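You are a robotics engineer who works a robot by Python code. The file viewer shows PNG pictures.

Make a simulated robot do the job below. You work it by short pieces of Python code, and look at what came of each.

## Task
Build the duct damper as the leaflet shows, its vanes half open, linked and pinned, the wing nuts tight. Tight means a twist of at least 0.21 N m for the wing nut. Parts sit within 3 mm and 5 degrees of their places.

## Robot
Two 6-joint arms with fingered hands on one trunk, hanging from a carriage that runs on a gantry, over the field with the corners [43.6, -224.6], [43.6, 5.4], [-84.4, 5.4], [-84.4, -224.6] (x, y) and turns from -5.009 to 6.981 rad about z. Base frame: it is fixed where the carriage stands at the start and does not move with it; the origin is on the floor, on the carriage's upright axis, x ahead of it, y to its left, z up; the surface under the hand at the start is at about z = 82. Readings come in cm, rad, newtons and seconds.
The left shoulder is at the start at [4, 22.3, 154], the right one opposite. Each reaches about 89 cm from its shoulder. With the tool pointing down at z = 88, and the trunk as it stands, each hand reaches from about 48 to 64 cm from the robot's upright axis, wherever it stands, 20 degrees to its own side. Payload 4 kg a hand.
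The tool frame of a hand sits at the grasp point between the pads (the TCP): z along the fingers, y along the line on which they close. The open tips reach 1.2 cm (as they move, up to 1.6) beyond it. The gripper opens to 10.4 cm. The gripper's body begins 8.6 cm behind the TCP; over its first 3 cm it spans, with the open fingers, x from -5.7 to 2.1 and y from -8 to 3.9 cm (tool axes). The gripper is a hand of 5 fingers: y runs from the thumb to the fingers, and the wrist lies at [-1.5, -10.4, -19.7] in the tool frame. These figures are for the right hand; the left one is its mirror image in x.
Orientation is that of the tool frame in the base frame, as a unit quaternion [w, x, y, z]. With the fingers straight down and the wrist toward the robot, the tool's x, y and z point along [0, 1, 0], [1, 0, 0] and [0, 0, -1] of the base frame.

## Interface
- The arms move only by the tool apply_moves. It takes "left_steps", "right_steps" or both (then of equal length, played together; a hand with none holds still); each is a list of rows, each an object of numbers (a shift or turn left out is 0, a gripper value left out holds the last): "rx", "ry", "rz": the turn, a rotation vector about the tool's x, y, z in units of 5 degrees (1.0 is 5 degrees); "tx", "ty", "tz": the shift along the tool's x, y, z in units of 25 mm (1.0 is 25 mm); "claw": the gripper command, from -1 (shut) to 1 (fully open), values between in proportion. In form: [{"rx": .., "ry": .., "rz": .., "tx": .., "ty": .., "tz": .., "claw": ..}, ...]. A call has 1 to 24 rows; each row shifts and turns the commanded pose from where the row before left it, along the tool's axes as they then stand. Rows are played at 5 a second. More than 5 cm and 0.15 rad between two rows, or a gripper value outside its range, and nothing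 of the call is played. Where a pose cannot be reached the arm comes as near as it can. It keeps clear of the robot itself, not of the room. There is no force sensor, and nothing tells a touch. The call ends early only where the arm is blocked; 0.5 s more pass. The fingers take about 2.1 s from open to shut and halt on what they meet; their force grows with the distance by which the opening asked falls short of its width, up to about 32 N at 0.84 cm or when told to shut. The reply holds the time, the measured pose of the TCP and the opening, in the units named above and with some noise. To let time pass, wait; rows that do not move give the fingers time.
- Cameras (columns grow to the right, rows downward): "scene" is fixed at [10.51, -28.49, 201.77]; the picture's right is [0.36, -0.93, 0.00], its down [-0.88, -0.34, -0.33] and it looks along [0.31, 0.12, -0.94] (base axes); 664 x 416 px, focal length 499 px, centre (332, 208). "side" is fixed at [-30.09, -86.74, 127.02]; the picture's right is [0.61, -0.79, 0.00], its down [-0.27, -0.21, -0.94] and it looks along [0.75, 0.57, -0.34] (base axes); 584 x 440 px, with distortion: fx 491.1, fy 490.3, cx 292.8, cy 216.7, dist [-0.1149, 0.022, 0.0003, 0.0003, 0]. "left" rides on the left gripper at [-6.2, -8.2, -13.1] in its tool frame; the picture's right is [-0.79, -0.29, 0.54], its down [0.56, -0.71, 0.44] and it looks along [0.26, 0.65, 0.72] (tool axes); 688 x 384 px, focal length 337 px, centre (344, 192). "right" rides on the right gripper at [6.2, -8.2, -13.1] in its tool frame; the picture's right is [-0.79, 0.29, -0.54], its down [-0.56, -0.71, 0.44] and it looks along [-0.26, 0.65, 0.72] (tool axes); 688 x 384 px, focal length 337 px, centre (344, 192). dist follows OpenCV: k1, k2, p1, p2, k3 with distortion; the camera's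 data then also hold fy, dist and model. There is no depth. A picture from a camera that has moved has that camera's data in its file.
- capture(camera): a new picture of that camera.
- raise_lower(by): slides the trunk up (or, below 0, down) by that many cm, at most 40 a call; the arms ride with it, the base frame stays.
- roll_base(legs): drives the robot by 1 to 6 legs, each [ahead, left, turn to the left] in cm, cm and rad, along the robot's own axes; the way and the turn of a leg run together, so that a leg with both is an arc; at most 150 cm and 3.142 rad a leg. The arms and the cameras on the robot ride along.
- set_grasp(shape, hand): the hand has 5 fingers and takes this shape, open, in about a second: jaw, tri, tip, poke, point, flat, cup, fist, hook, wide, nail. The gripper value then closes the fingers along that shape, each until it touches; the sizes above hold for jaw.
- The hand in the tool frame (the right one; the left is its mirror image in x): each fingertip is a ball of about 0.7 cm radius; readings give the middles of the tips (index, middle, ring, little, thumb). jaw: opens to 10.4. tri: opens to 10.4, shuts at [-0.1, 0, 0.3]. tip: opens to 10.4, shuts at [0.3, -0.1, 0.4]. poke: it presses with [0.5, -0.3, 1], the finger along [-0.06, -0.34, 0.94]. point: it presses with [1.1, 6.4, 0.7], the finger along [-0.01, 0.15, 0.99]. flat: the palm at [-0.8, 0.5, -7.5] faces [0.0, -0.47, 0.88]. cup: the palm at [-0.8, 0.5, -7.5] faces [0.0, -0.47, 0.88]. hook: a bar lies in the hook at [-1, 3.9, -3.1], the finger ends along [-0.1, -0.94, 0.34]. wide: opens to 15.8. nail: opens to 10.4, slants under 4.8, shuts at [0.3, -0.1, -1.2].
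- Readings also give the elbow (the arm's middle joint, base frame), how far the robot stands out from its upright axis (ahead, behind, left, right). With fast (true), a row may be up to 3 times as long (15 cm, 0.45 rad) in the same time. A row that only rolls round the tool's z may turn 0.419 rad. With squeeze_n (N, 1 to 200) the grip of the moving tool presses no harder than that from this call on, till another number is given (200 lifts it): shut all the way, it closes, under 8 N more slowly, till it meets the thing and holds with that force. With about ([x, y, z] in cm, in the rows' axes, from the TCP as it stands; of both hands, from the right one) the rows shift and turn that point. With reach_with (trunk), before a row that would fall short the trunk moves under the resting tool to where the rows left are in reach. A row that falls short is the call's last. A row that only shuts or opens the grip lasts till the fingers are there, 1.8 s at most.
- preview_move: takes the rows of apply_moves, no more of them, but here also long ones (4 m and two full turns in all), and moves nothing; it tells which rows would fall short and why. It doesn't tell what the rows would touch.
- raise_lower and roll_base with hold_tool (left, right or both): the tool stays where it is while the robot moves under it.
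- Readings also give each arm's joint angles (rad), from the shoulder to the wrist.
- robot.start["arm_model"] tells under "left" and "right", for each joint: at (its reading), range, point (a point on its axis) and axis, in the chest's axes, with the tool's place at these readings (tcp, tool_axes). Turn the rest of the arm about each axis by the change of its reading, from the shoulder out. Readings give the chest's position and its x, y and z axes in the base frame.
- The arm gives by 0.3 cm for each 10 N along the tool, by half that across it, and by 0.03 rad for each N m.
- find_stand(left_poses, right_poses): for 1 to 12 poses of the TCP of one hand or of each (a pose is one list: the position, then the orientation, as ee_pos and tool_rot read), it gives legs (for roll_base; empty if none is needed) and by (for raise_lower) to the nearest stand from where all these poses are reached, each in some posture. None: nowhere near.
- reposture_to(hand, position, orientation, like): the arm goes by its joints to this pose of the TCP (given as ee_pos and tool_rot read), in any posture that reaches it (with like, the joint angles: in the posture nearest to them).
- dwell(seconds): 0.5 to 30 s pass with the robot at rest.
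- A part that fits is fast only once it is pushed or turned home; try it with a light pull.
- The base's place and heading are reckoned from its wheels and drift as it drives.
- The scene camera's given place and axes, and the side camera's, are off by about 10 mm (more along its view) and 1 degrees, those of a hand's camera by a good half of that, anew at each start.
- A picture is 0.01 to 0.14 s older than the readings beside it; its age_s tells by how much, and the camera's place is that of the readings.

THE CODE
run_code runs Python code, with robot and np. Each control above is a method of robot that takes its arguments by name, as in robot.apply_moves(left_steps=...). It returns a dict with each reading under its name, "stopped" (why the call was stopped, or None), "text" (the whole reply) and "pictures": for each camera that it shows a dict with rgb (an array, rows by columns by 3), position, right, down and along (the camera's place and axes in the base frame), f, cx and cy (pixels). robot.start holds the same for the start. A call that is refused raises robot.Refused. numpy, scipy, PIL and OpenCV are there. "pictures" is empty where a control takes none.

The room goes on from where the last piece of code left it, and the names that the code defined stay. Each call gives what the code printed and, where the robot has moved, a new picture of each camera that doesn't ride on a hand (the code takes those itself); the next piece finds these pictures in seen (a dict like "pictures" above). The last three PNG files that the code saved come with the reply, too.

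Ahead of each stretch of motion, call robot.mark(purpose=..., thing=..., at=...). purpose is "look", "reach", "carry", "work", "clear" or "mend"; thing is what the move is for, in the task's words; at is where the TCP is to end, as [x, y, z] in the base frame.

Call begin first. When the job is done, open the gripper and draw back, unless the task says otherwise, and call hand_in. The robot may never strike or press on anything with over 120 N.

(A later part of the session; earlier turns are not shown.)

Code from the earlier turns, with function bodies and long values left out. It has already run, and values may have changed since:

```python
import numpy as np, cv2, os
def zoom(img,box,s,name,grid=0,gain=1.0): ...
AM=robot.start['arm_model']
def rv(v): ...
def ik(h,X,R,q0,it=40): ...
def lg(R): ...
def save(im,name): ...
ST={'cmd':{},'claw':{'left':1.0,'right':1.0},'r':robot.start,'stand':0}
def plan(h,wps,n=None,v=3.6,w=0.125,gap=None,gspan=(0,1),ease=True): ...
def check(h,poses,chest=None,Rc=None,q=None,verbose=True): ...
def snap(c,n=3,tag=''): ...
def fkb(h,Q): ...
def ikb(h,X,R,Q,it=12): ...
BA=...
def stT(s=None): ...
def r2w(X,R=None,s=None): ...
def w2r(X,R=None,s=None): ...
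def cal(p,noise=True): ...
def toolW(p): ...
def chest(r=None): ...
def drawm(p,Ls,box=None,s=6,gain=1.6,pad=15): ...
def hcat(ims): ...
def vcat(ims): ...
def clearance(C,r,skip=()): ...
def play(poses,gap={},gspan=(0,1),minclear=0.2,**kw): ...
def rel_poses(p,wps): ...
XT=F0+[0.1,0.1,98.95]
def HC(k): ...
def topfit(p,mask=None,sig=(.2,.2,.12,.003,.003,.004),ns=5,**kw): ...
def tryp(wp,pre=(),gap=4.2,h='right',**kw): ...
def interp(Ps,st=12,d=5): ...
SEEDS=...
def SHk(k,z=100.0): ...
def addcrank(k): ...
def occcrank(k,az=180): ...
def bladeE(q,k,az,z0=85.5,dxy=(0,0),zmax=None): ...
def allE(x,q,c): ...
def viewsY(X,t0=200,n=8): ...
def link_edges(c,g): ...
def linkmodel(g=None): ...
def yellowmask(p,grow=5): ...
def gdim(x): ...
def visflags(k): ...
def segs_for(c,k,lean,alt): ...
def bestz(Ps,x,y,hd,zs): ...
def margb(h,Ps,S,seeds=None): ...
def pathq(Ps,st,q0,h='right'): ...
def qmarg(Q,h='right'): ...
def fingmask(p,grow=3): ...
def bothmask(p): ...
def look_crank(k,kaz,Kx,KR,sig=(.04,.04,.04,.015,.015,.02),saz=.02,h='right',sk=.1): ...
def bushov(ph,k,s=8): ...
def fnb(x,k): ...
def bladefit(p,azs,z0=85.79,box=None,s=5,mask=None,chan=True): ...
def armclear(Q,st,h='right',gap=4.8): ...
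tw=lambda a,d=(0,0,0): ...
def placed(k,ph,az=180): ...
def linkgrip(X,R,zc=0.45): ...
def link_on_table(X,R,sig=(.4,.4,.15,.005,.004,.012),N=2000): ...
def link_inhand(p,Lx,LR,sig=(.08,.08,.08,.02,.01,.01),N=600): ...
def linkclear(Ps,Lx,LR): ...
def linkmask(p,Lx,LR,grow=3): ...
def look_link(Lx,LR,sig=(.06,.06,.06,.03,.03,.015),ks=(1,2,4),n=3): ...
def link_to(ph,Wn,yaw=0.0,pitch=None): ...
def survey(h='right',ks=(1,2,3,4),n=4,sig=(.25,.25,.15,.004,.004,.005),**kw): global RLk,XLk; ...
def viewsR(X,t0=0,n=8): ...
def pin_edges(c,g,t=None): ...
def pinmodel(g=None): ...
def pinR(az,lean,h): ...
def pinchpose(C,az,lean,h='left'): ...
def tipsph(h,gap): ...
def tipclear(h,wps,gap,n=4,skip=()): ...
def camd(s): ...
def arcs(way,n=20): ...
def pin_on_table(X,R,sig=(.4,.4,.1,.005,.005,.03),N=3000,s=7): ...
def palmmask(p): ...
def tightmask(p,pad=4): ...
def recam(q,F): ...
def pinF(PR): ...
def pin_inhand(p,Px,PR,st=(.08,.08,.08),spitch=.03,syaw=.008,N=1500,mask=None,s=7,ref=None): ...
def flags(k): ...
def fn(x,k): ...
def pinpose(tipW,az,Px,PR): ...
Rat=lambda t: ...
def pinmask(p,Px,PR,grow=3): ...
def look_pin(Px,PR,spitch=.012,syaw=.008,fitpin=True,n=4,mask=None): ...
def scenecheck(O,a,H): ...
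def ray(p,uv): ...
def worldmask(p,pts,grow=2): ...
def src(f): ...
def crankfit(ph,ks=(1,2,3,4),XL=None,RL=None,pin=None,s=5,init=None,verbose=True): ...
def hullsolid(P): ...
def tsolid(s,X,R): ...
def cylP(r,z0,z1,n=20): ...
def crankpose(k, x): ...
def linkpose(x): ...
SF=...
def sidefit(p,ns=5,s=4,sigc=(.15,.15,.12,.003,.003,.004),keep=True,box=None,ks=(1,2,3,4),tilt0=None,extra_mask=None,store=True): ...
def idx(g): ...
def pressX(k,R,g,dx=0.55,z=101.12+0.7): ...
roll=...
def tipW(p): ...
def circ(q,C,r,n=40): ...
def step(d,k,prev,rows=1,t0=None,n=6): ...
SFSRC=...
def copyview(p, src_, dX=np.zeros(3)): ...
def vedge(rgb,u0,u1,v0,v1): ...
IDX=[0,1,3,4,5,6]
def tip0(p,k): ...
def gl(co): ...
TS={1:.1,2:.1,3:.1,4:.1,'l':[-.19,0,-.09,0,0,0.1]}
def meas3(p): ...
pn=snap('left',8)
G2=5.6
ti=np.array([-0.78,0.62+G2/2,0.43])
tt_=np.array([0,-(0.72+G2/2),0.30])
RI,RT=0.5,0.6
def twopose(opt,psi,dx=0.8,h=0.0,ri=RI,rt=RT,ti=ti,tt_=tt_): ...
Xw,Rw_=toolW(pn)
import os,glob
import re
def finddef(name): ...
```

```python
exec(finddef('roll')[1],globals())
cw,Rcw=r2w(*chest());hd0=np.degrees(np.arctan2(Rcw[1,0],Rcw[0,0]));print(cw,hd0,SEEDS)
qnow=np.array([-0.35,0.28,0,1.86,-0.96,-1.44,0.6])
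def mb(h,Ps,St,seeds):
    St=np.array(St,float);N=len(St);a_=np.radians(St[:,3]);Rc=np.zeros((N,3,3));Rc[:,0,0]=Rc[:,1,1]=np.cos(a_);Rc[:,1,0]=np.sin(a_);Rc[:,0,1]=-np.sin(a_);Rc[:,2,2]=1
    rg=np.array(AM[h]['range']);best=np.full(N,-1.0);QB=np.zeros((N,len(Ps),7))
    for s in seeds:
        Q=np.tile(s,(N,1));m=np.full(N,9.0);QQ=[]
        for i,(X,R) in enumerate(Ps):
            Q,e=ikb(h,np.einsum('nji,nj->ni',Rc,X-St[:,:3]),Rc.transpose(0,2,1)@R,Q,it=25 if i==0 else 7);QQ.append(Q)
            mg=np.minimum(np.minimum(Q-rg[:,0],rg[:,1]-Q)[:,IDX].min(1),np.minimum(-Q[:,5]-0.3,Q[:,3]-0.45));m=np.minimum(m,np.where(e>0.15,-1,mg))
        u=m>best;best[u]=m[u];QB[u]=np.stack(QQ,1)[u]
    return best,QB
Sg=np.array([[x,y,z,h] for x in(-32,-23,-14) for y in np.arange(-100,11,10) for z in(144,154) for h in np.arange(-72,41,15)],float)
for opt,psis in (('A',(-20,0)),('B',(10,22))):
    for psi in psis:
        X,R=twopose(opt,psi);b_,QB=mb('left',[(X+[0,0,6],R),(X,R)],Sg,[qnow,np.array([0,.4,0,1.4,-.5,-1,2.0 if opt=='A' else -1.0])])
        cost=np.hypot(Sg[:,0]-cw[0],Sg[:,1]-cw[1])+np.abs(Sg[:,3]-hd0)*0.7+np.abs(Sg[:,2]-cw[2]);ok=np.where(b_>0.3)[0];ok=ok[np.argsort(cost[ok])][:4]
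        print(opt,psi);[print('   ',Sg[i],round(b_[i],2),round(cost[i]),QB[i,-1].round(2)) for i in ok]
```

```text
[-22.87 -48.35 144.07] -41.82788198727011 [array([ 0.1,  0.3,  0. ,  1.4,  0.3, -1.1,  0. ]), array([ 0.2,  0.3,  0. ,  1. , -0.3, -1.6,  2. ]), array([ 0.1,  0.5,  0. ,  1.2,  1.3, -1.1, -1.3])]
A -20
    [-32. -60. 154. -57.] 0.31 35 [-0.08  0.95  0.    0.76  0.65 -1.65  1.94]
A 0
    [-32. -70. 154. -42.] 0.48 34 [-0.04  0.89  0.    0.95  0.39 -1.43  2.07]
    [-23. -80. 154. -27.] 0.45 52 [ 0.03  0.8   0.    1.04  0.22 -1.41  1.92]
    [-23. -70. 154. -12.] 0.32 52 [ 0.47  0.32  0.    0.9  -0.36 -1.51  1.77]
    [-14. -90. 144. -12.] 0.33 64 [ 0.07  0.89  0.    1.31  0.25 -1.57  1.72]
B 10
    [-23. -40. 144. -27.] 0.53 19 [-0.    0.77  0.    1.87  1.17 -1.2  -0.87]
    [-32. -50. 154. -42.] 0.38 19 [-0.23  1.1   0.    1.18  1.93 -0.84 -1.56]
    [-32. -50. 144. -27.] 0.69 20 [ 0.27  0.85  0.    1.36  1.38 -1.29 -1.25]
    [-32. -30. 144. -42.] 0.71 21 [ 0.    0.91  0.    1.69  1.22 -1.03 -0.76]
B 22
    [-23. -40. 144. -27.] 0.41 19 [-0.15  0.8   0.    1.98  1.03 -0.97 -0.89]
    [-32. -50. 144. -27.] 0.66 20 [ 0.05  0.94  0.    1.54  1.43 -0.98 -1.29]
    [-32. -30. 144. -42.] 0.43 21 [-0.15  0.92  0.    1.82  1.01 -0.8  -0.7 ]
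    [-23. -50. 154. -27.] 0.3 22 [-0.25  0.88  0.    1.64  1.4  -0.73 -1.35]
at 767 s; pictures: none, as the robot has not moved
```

```python
X0c,R0c=ST['cmd']['left']
upw=[(X0c+[0.25,0,1.0],R0c),(X0c+[0.2,0,7.5],R0c)]
Pup=plan('left',upw,v=2.5);check('left',Pup)
st=(-32,-48,-27);dth=np.radians(st[2]-hd0);Dz=rv([0,0,dth])
Xe,Re=r2w(*upw[-1]);Xs=np.array([st[0],st[1],cw[2]])+Dz@(Xe-cw);Rs=Dz@Re
print('hand after drive',Xs)
PSI=20
XB,RB=twopose('B',PSI)
def simpath(wps,q0):
    Rc=rv([0,0,np.radians(st[2])]);ch=np.array([st[0],st[1],cw[2]]);q_=q0.copy();out=[]
    for X,R in interp(wps,2.5,0.12):
        q_,e=ik('left',Rc.T@(X-ch),Rc.T@R,q_.copy());out.append(np.r_[q_,e])
    out=np.array(out);rg=np.array(AM['left']['range']);Q_=out[:,:7]
    print('err %.2f margins'%out[:,7].max(),np.minimum(Q_-rg[:,0],rg[:,1]-Q_)[:,IDX].min(0).round(2),'min|q5| %.2f max dq %.2f'%(np.abs(Q_[:,5]).min(),np.abs(np.diff(Q_,axis=0)).max()),len(Q_),Q_[-1].round(2))
simpath([(Xs,Rs),(XB+[0,0,5],RB),(XB,RB)],qnow)
Sx=tipsph('left',G2)
# clearance during the drive and the approach
Cs=[]
for f_ in np.linspace(0,1,8):
    Df=rv([0,0,dth*f_]);Xf=cw+f_*(np.array([st[0],st[1],cw[2]])-cw)+Df@(Xe-cw);Cs.append(Sx[:,:3]@(Df@Re).T+Xf)
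D_,nm=clearance(np.array(Cs),Sx[:,3]);print('drive clearance',D_.min().round(2))
print(tipclear('left',[(Xs,Rs),(XB+[0,0,5],RB)],G2),tipclear('left',[(XB+[0,0,5],RB),(XB+[0,0,0.0],RB)],G2,skip=(0,8)))
print('right hand',r2w(ST['cmd']['right'][0]),'->',np.array([st[0],st[1],cw[2]])+Dz@(r2w(ST['cmd']['right'][0])-cw))
```

```text
left max err 0.01 margins [0.82 0.7  0.46 1.92 0.42 2.41] min|q5| 1.45 max dq 0.07 end [-0.32  0.36  0.    2.05 -0.87 -1.59  0.44]
hand after drive [ 17.59 -14.49 109.16]
err 5.79 margins [0.   0.39 0.34 0.93 0.42 1.82] min|q5| 0.00 max dq 0.99 228 [-1.15  2.18  0.    1.55  1.23  0.52 -0.09]
drive clearance 4.44
[(0, 2.41, 'red'), (8, 3.45, 'P2'), (1, 3.92, 'red'), (9, 4.81, 'P2')] [(9, 1.04, 'P2'), (1, 1.21, 'P3'), (10, 1.81, 'P2'), (2, 1.92, 'P3')]
right hand [-39.35 -91.03  91.31] -> [-37.01 -93.47  91.31]
at 767 s; pictures: none, as the robot has not moved
```

```python
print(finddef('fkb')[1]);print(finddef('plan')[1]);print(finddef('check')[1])
Rc_=rv([0,0,np.radians(st[2])]);ch_=np.array([st[0],st[1],cw[2]])
qa=np.array([-0.32,0.36,0,2.05,-0.87,-1.59,0.44])
qb,e=ik('left',Rc_.T@(XB+[0,0,5]-ch_),Rc_.T@RB,np.array([0.05,0.94,0,1.54,1.43,-0.98,-1.29]));print(qb,e)
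QQ=np.array([qa+(qb-qa)*f_ for f_ in np.linspace(0,1,13)])
o_=fkb('left',QQ);print([np.shape(x_) for x_ in o_])
```

```text
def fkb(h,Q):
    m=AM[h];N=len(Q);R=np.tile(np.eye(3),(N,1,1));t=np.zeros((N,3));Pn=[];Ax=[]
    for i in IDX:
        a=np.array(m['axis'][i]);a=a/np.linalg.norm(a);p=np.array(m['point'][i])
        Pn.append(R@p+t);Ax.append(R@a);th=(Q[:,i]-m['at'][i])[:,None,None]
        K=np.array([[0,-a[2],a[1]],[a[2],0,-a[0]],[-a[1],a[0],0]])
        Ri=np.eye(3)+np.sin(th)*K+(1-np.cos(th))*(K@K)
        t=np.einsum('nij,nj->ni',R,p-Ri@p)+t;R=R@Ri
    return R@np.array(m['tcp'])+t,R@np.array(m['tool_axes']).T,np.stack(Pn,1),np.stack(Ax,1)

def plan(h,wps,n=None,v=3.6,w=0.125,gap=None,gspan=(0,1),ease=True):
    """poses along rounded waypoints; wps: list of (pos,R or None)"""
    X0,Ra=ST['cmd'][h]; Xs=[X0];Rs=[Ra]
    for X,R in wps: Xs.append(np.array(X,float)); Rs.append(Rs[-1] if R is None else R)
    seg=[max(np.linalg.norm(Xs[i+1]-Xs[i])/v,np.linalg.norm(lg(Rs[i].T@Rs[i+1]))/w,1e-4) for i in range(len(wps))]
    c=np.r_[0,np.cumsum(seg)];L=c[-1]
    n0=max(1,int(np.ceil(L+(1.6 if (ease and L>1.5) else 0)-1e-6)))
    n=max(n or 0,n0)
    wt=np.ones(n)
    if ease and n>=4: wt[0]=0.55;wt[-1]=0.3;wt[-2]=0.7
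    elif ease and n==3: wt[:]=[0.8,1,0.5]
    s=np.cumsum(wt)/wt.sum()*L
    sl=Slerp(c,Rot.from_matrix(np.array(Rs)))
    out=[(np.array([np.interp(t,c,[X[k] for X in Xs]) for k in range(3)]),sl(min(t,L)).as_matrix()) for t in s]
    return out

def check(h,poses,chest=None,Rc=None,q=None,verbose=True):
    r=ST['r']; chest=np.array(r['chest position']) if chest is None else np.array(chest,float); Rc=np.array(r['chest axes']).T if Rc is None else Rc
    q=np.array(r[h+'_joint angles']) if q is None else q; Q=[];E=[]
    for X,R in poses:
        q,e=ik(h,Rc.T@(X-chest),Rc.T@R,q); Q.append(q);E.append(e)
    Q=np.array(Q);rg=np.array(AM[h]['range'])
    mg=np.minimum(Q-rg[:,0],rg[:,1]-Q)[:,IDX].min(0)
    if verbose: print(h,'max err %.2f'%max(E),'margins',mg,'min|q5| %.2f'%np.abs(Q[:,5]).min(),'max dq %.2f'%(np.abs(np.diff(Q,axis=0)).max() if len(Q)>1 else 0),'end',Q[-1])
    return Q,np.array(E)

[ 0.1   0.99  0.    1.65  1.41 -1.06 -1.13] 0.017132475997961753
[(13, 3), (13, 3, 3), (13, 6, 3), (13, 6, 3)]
at 767 s; pictures: none, as the robot has not moved
```

```python
fs_=np.linspace(0,1,13)
WPB=[(Xs+(XB+[0,0,5]-Xs)*f_+[0,0,2.5*np.sin(np.pi*f_)],Rc_@o_[1][i]) for i,f_ in enumerate(fs_)]
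WPB[0]=(Xs,Rs);WPB[-1]=(XB+[0,0,5],RB)
print([round(np.degrees(np.linalg.norm(lg(WPB[i][1].T@WPB[i+1][1])))) for i in range(12)])
def simpath2(wps,q0):
    q_=q0.copy();out=[]
    for X,R in wps:
        q_,e=ik('left',Rc_.T@(X-ch_),Rc_.T@R,q_.copy());out.append(np.r_[q_,e])
    out=np.array(out);rg=np.array(AM['left']['range']);Q_=out[:,:7]
    print('err %.2f margins'%out[:,7].max(),np.minimum(Q_-rg[:,0],rg[:,1]-Q_)[:,IDX].min(0).round(2),'min|q5| %.2f max dq %.2f'%(np.abs(Q_[:,5]).min(),np.abs(np.diff(Q_,axis=0)).max()),Q_[-1].round(2))
simpath2(WPB+[(XB,RB)],qa)
print(tipclear('left',WPB,G2))
```

```text
[12, 11, 11, 10, 10, 9, 9, 9, 8, 8, 8, 8]
err 0.02 margins [0.84 0.77 0.33 1.45 0.3  1.77] min|q5| 1.06 max dq 0.24 [ 0.11  0.88  0.    1.54  1.35 -1.06 -1.24]
[(0, 3.13, 'red'), (8, 3.85, 'red'), (1, 4.85, 'red'), (9, 4.91, 'P2')]
at 767 s; pictures: none, as the robot has not moved
```

```python
robot.mark(purpose='mend',thing='cranks',at=[float(v) for v in w2r(XB)])
play({'left':Pup},minclear=-5)
roll(*st)
def W2(X,R):
    o=w2r(X,R);return (o[0],o[1])
wps=[W2(X,R) for X,R in WPB[1:]+[(XB+[0,0,3],RB)]]
P3,Q=tryp(wps,gap=G2,h='left',w=0.135)
play({'left':P3},gap={'left':G2},minclear=-5)
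pq=snap('left',6);save(pq['rgb'],'c.png')
im=topfit(pq,bothmask(pq),sig=(.4,.4,.15,.004,.004,.008),ns=8,stand=True);save(im,'a.png')
```

```text
left t=768.2 pos [ 33.27 -28.99 109.3 ] err [-0.41 -0.33  0.14] rot err(deg) [-0.   -0.2  -0.44] gap 5.02 
legs [[-7.74, -4.88, 0.26]] chest [-31.88 -47.69 144.21] -27.42 [-32.05, -47.98, -0.476] None
left t=769.7 pos [ 17.68 -15.04 109.32] err [-0.28 -0.5   0.03] rot err(deg) [ 0.04 -0.34 -0.35] gap 5.02 
right t=769.7 pos [-37.26 -93.08  91.25] err [-0.04  0.04 -0.2 ] rot err(deg) [ 0.08 -0.47 -0.49] gap 3.3 
left max err 0.02 margins [0.85 0.78 0.33 1.46 0.3  1.84] min|q5| 1.05 max dq 0.20 end [ 0.09  0.95  0.    1.62  1.39 -1.05 -1.16]
17 rows
left clearance 3.07 row 16 sphere 9 P2
left t=773.5 pos [ 36.18 -26.46 105.13] err [-0.34 -0.48 -0.02] rot err(deg) [ 0.07 -0.1  -0.25] gap 5.48 
cam nudge [-0.2  -0.18  0.09] [0.43 0.13 0.49] sd [0.05 0.04 0.06] rms 0.31 q 0.65 [8.2 8.2 8.2 8.1 6.3]
stand [-0.19 -0.08] 0.7198798548847551
at 773 s; pictures: scene, side, c.png, a.png
```

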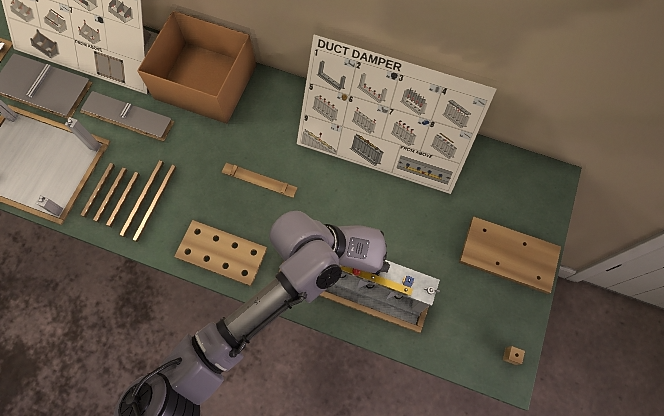

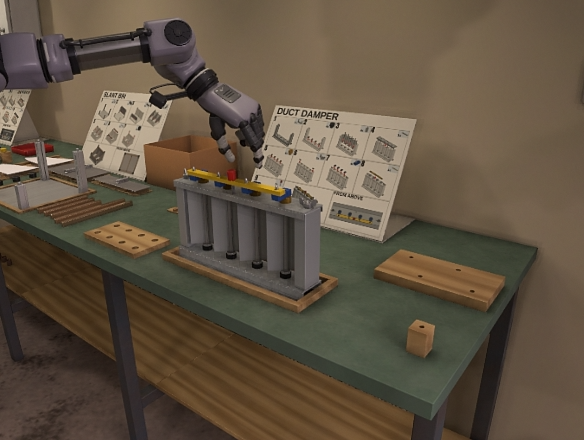

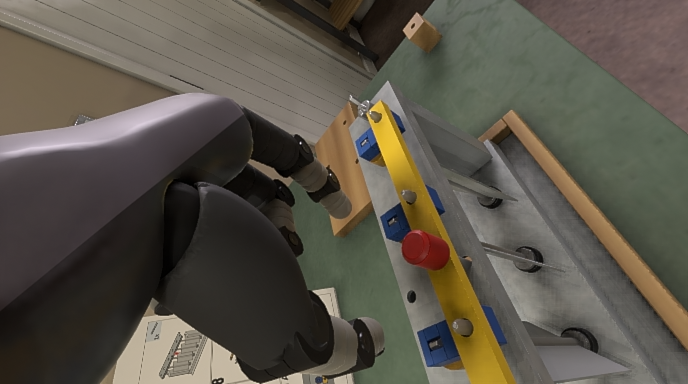

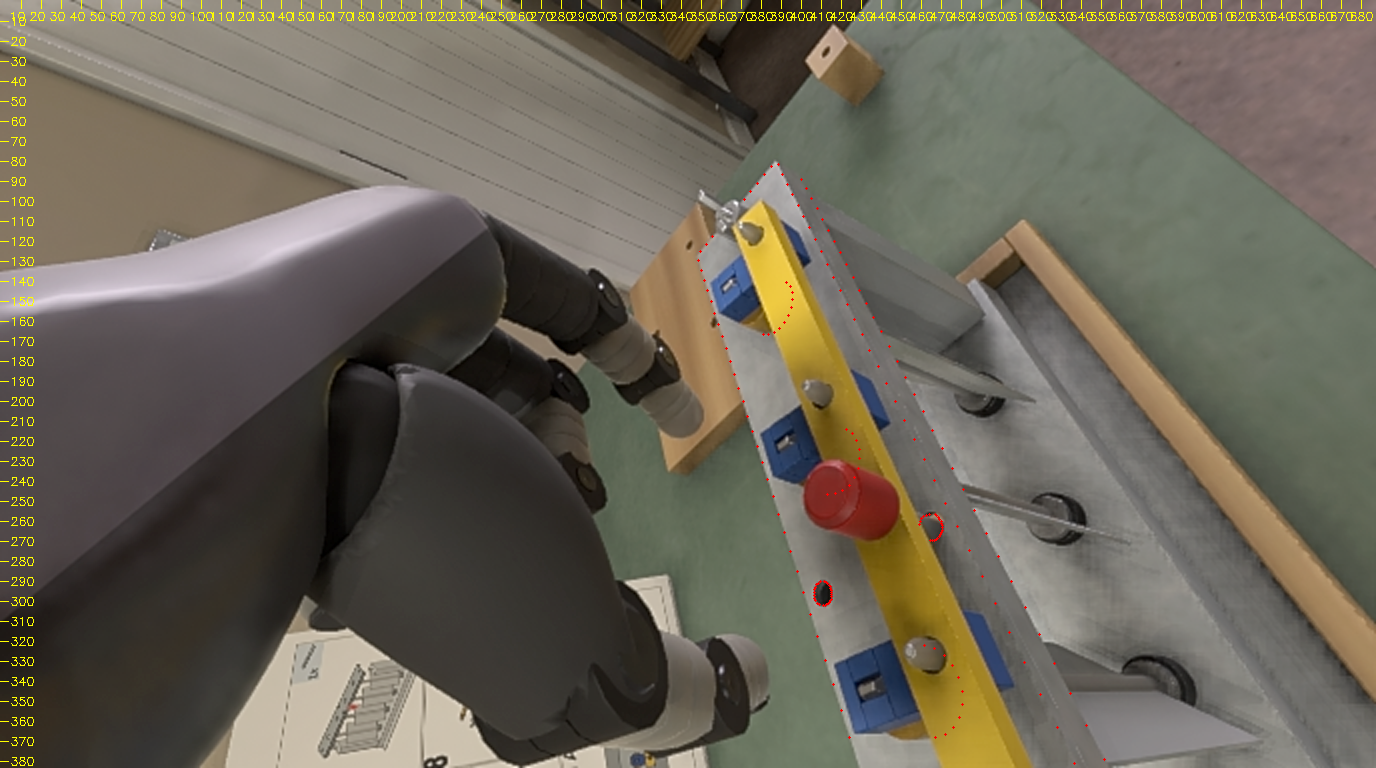

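```python
SFSRC=SFSRC.replace("        return out\n    def mk","        if c2[2]>106: add('C',[sg([2.8,-16.3,0],[2.8,16.3,0],50),sg([-2.7,-16.6,0],[2.7,-16.6,0],10),arc(0.36,0,0,350,25)+[2.1,0,0]],XT,I)\n        return out\n    def mk")
exec(SFSRC,globals())
SF['pin']=np.array([33.12,-25.96,101.85])
for k in(1,2,3,4): SF['k'][k][3]=0.06
xs,im=sidefit(pq,ns=2,tilt0=TS,box=(340,80,560,384));save(im,'a.png')
def tips2(p):
    Xw,Rw=toolW(p);a_=Xw+Rw@p['tips'][0]-SHk(3,101.12);b_=Xw+Rw@p['tips'][4]-SHk(2,101.12);print('index over 3',a_,' thumb over 2',b_,p['tips'][[0,4]].tolist());return a_,b_
a3,b2=tips2(pq)
q=cal(pq);save(drawm(q,[circ(q,a3+SHk(3,101.12),0.6),circ(q,b2+SHk(2,101.12),0.7)],(310,180,400,370),7,1.2),'b.png')
```

```text
cam nudge [ 0.1   0.05 -0.01] [-0.09  0.16 -0.13] sd [0.04 0.04 0.04] rms 0.28 [10.9 10.9]
 crank 1 dx 0.03 dy 0.05 dz -0.01 az 179.4 TILT 3.4 (sd 4.0) side -0.3 | bush [-0. -0.]
 crank 2 dx -0.00 dy -0.01 dz -0.01 az 178.1 TILT 6.1 (sd 0.4) side 0.1 | bush [0.   0.02]
 crank 3 dx -0.05 dy -0.04 dz -0.01 az 179.1 TILT 5.8 (sd 0.3) side -0.0 | bush [-0. -0.]
 crank 4 dx -0.01 dy -0.07 dz -0.00 az 178.7 TILT 5.5 (sd 0.4) side -0.2 | bush [-0.02 -0.01]
 link [-0.13  0.03 -0.09] yaw,pitch,roll [0.1 0.1 5.4] sd roll 0.6
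index over 3 [ 0.28 -0.46  3.54]  thumb over 2 [ 0.37 -0.43  3.57] [[-0.87, 3.37, 0.34], [-0.03, -3.61, 0.35]]
at 773 s; pictures: a.png, b.png
```

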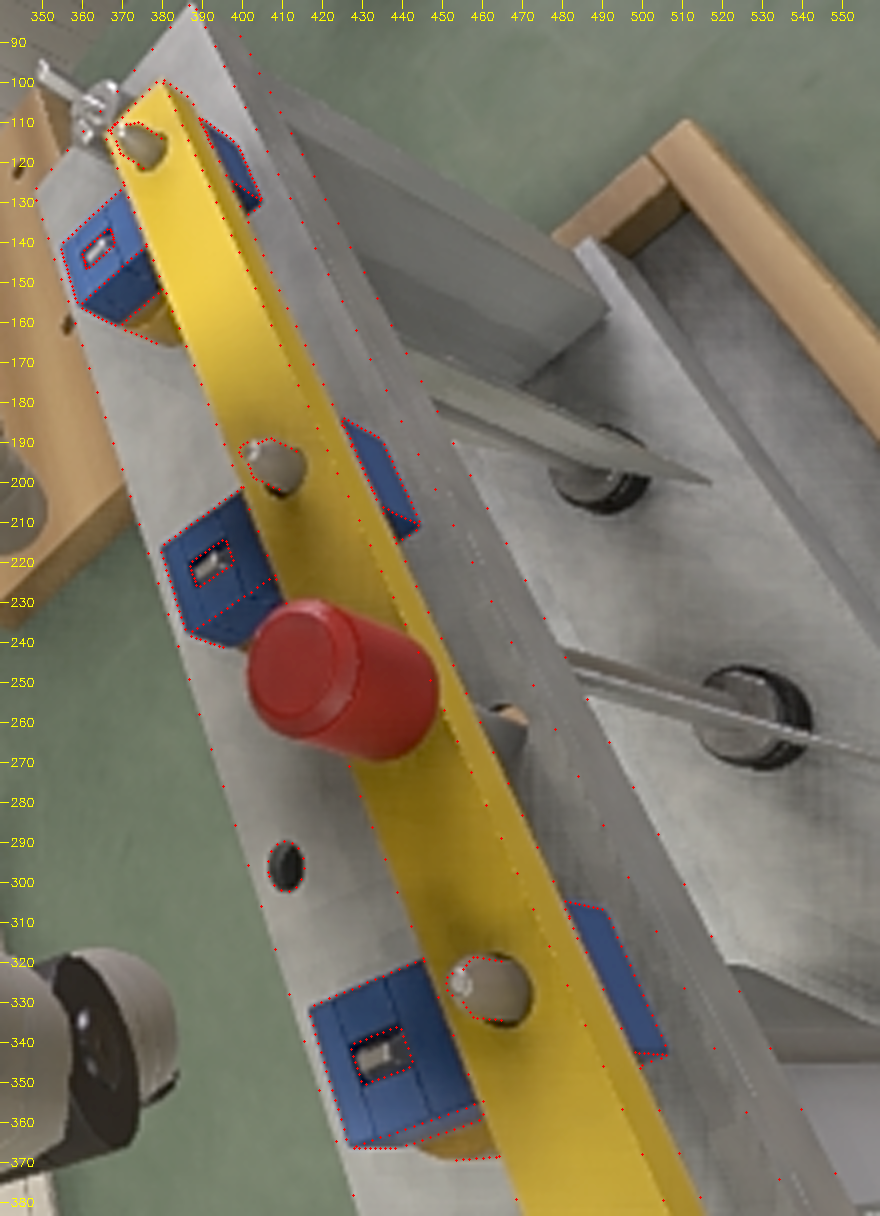

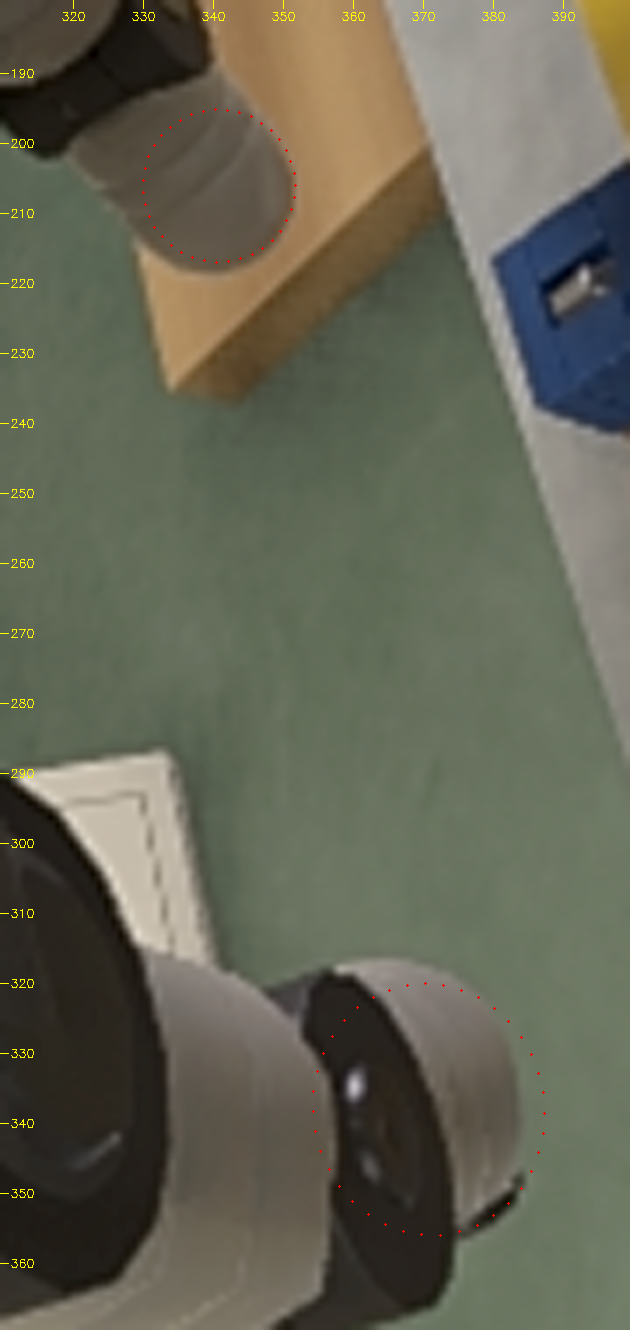

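```python
X,R=ST['cmd']['left'];A_,_=stT(ST['stand'])
dW=np.array([0.78,0.0,0.85])-np.r_[(a3[:2]+b2[:2])/2,a3[2]];d=A_.T@dW;print(d)
play({'left':[(X+d*[0.6,0.6,0.35],R),(X+d*[1,1,0.7],R),(X+d*[1,1,0.92],R),(X+d,R)]},minclear=-5)
def look2(prev,dW,t0,ns=2):
    p=snap('left',8);copyview(p,prev,dW)
    xs,im=sidefit(p,ns=ns,tilt0=t0,box=(320,80,520,384));save(im,'a.png');tips2(p)
    save(hcat([zoom(v['rgb'],(320,150,490,384),4,None,10,1.3) for v in(prev,p)]),'b.png');return p,xs
pr_,xs=look2(pq,dW,TS)
```

```text
[ 0.46  0.44 -2.69]
left clearance 0.90 row 3 sphere 0 K3
left t=775.4 pos [ 36.77 -26.31 102.54] err [-0.21 -0.76  0.08] rot err(deg) [ 0.07 -0.1  -0.25] gap 5.48 
cam nudge [ 0.12 -0.11  0.05] [-0.02  0.16 -0.05] sd [0.03 0.03 0.04] rms 0.28 [10.8 10.8]
 crank 1 dx 0.03 dy 0.05 dz -0.01 az 179.4 TILT 3.4 (sd 4.0) side -0.3 | bush [-0. -0.]
 crank 2 dx -0.00 dy 0.01 dz -0.01 az 178.0 TILT 4.8 (sd 0.3) side 0.4 | bush [0.   0.01]
 crank 3 dx -0.03 dy -0.03 dz -0.01 az 179.4 TILT 6.2 (sd 0.4) side -0.4 | bush [-0. -0.]
 crank 4 dx -0.00 dy -0.10 dz -0.01 az 178.4 TILT 5.7 (sd 0.4) side -0.3 | bush [-0.02 -0.01]
 link [-0.12  0.01 -0.09] yaw,pitch,roll [ 0.1 -0.   5.5] sd roll 0.5
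index over 3 [ 0.81 -0.14  0.87]  thumb over 2 [ 0.91 -0.11  0.9 ] [[-0.87, 3.37, 0.34], [-0.03, -3.61, 0.35]]
at 775 s; pictures: scene, side, a.png, b.png
```

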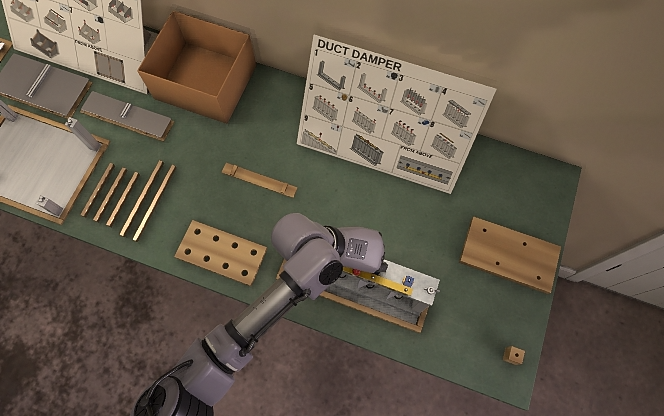

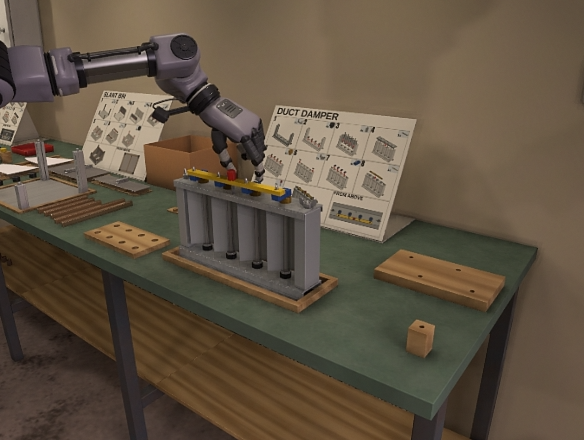

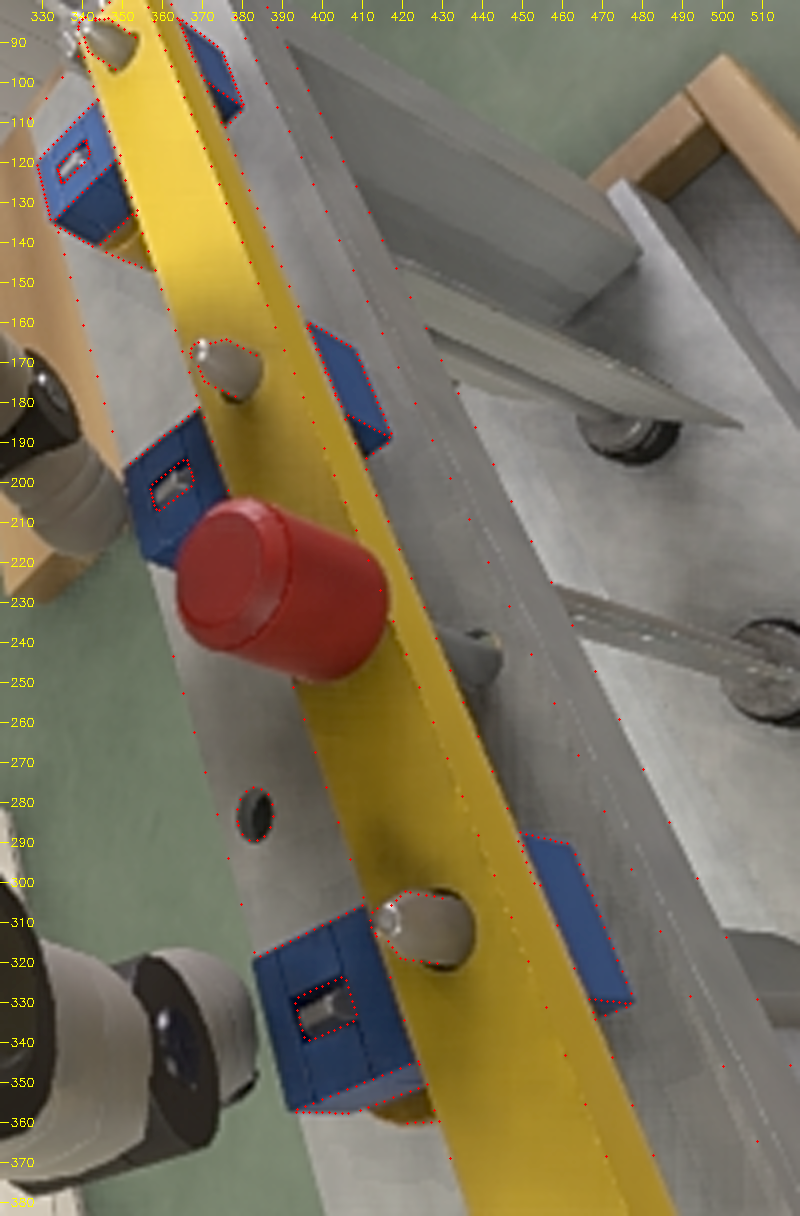

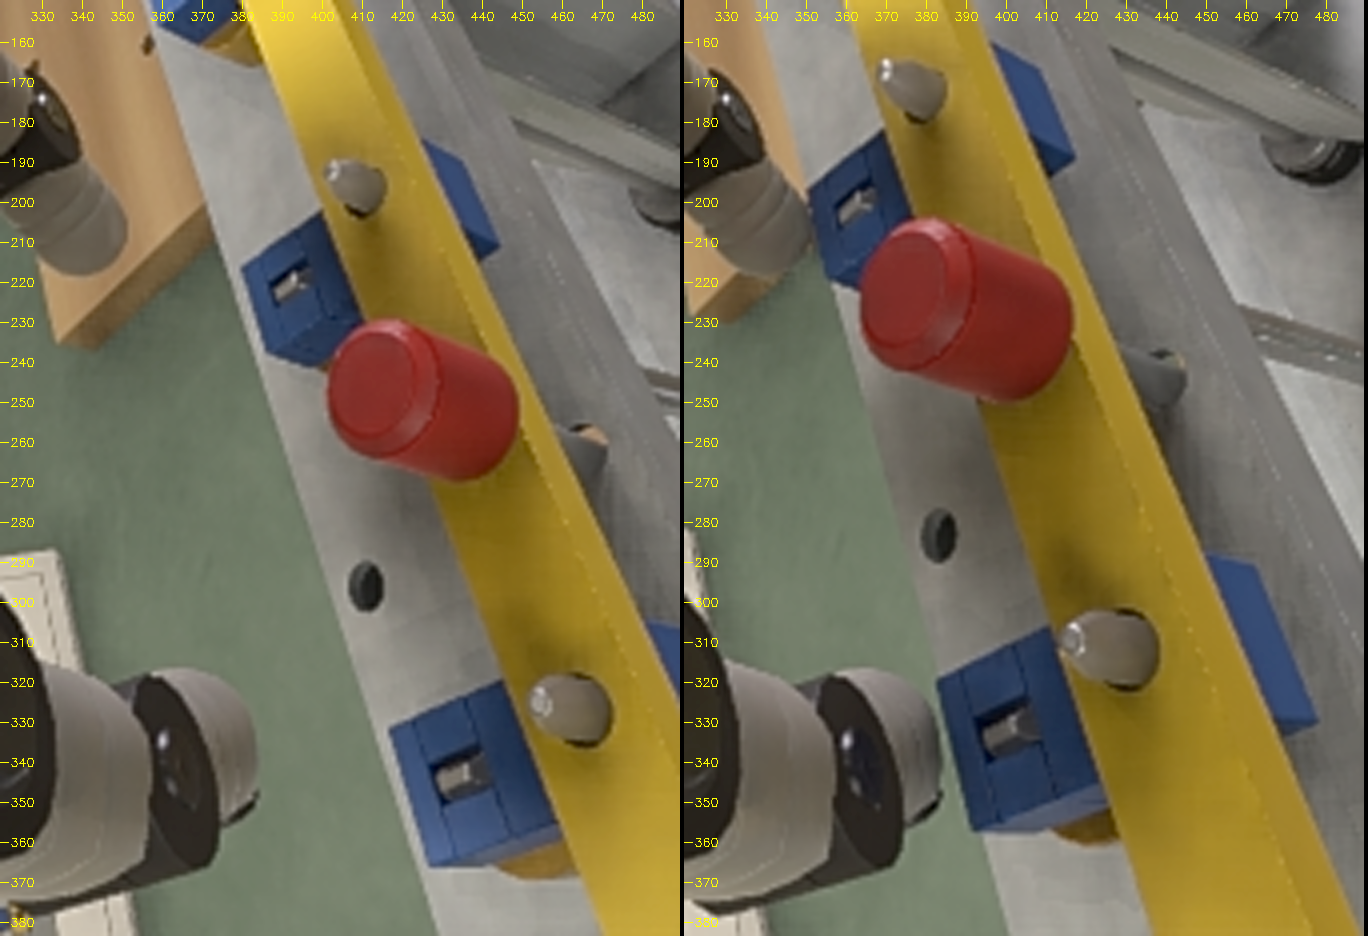

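```python
def move2(di,dt,prof=((1,1,0.3),(1,1,0.7),(1,1,1))):
    """di: world shift of the index tip (over crank 3), dt: of the thumb tip (over crank 2)"""
    X,R=ST['cmd']['left'];A_,_=stT(ST['stand']);di,dt=np.array(di,float),np.array(dt,float);C=X+R@((ti+tt_)/2);out=[]
    for f_ in prof:
        a_,b_=di*f_,dt*f_;w=np.array([(b_[2]-a_[2])/7,0,-(b_[0]-a_[0])/7]);Rn=rv(A_.T@w)@R
        out.append((C+A_.T@((a_+b_)/2)-Rn@((ti+tt_)/2),Rn))
    play({'left':out},minclear=-5);return (di+dt)/2
dW=move2([-0.12,0.1,-0.3],[-0.32,0.1,-0.3])
ps_,xs=look2(pr_,dW,{1:.09,2:.04,3:.04,4:.07,'l':[-.12,0,-.03,0,0,0.04]})
```

```text
left clearance 0.58 row 2 sphere 0 K3
left t=776.2 pos [ 36.59 -26.3  102.35] err [-0.17 -0.86  0.19] rot err(deg) [ 0.07 -0.18 -0.49] gap 5.5 
cam nudge [ 0.15 -0.15  0.06] [-0.14 -0.04  0.54] sd [0.04 0.04 0.04] rms 0.35 [9.3 6.8]
 crank 1 dx 0.03 dy 0.05 dz -0.01 az 179.4 TILT 3.4 (sd 4.0) side -0.3 | bush [-0. -0.]
 crank 2 dx 0.09 dy 0.03 dz -0.01 az 177.9 TILT 3.4 (sd 0.4) side 0.1 | bush [0. 0.]
 crank 3 dx 0.01 dy 0.02 dz -0.01 az 178.7 TILT 3.7 (sd 0.4) side -0.4 | bush [0. 0.]
 crank 4 dx 0.37 dy -0.10 dz 0.02 az 177.1 TILT 4.1 (sd 0.6) side -0.0 | bush [-0.04 -0.03]
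 link [-0.    0.01 -0.07] yaw,pitch,roll [-0.4  0.1  3.1] sd roll 0.6
index over 3 [ 0.85 -0.11  0.66]  thumb over 2 [ 1.05 -0.05  0.81] [[-0.87, 3.37, 0.34], [0.17, -3.61, 0.28]]
at 776 s; pictures: scene, side, a.png, b.png
```

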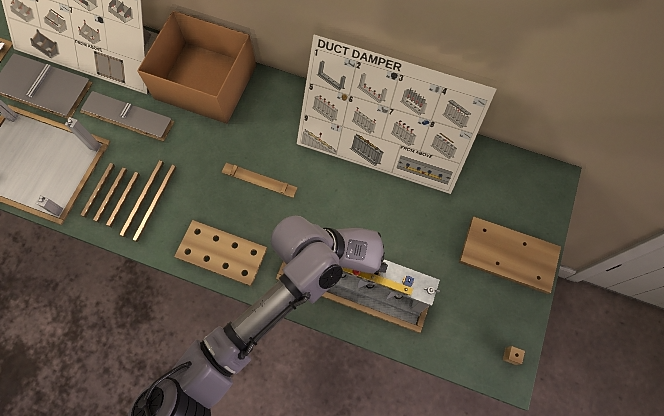

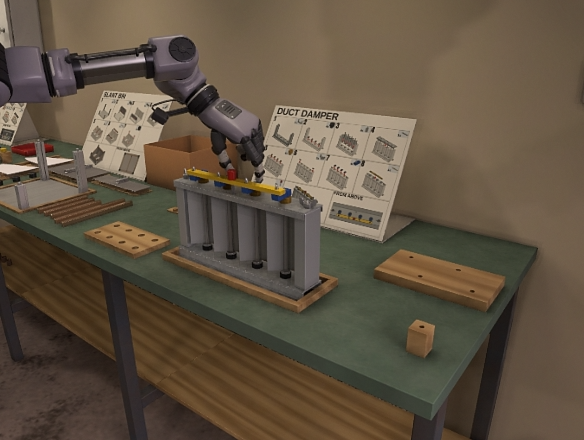

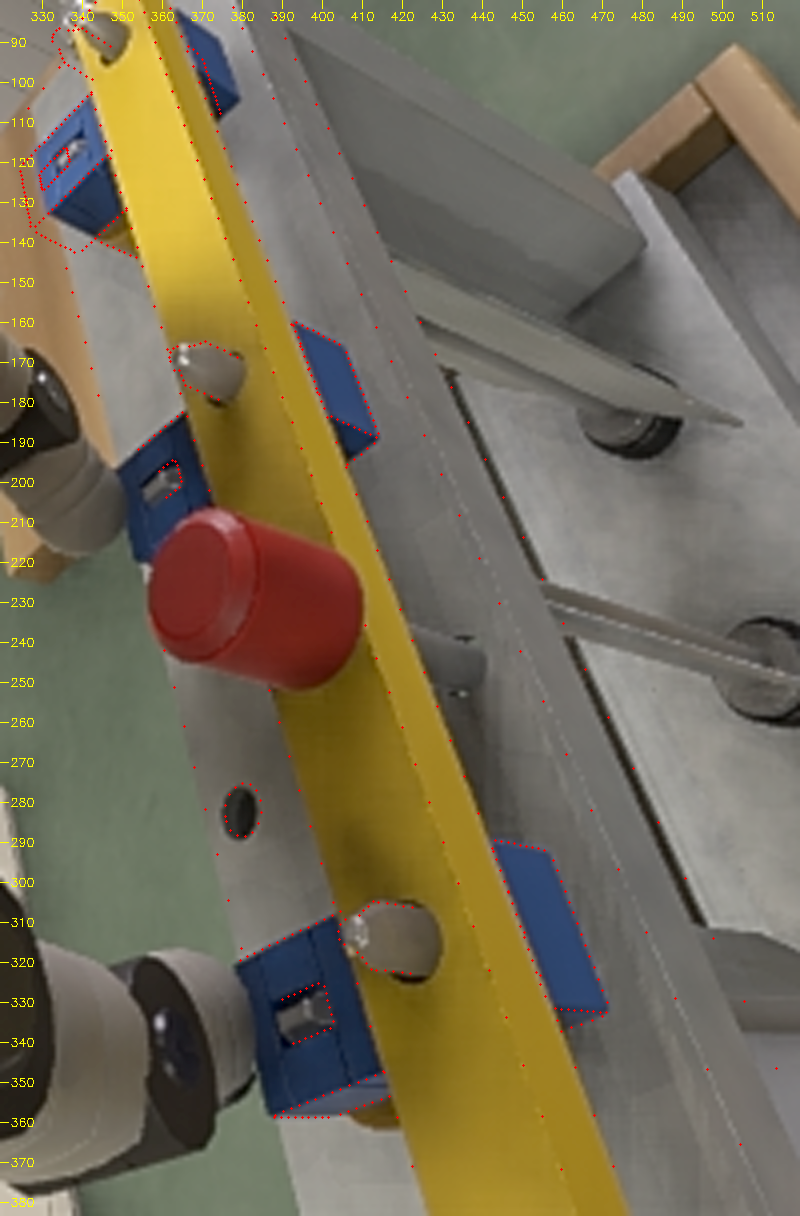

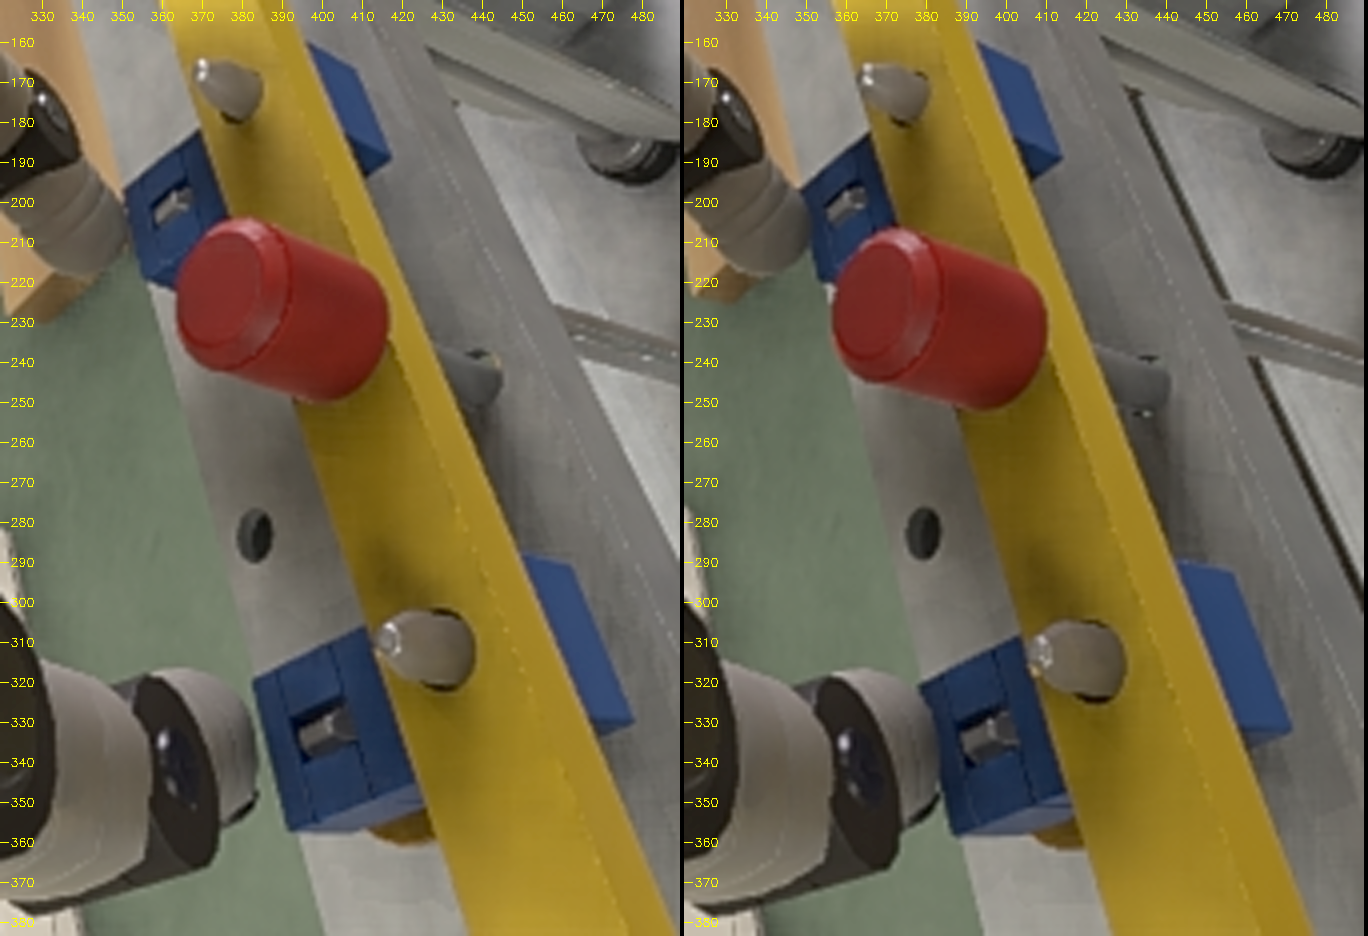

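```python
BA['view'][ps_['id']]=BA['view'][pr_['id']].copy()
T4={1:.09,2:.05,3:.05,4:.09,'l':[-.08,0,-.04,0,0,0.05]}
xs,im=sidefit(ps_,ns=4,tilt0=T4,box=(320,80,520,384),sigc=(.2,.2,.15,.006,.006,.008));save(im,'a.png');tips2(ps_)
print(toolW(pr_)[0],toolW(ps_)[0],np.degrees(lg(toolW(ps_)[1]@toolW(pr_)[1].T)),ps_['tcp']-pr_['tcp'],np.degrees(lg(ps_['R']@pr_['R'].T)))
save(vcat([zoom(v['rgb'],(0,0,688,384),2,None,50,1.2) for v in(pr_,ps_)]),'b.png')
```

```text
cam nudge [ 0.09 -0.16 -0.09] [ 0.09  0.13 -0.02] sd [0.04 0.04 0.04] rms 0.28 [10.8 10.8 10.8 10.8]
 crank 1 dx 0.03 dy 0.05 dz -0.01 az 179.4 TILT 3.4 (sd 4.0) side -0.3 | bush [-0. -0.]
 crank 2 dx -0.04 dy 0.01 dz -0.01 az 178.9 TILT 3.8 (sd 0.4) side 0.4 | bush [0.   0.01]
 crank 3 dx -0.04 dy -0.04 dz -0.00 az 179.7 TILT 3.6 (sd 0.4) side -0.3 | bush [0. 0.]
 crank 4 dx 0.01 dy -0.12 dz -0.00 az 178.8 TILT 5.0 (sd 0.3) side -0.3 | bush [-0.03 -0.02]
 link [-0.11  0.   -0.05] yaw,pitch,roll [ 0.3 -0.1  2.7] sd roll 0.5
index over 3 [ 0.76 -0.1   0.73]  thumb over 2 [ 0.85 -0.05  0.9 ] [[-0.87, 3.37, 0.34], [0.17, -3.61, 0.28]]
[ 36.61 -26.15 102.49] [ 36.47 -26.11 102.35] [0.01 0.   1.48] [-0.18  0.01 -0.19] [-0.01 -0.09  1.39]
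at 776 s; pictures: a.png, b.png
```

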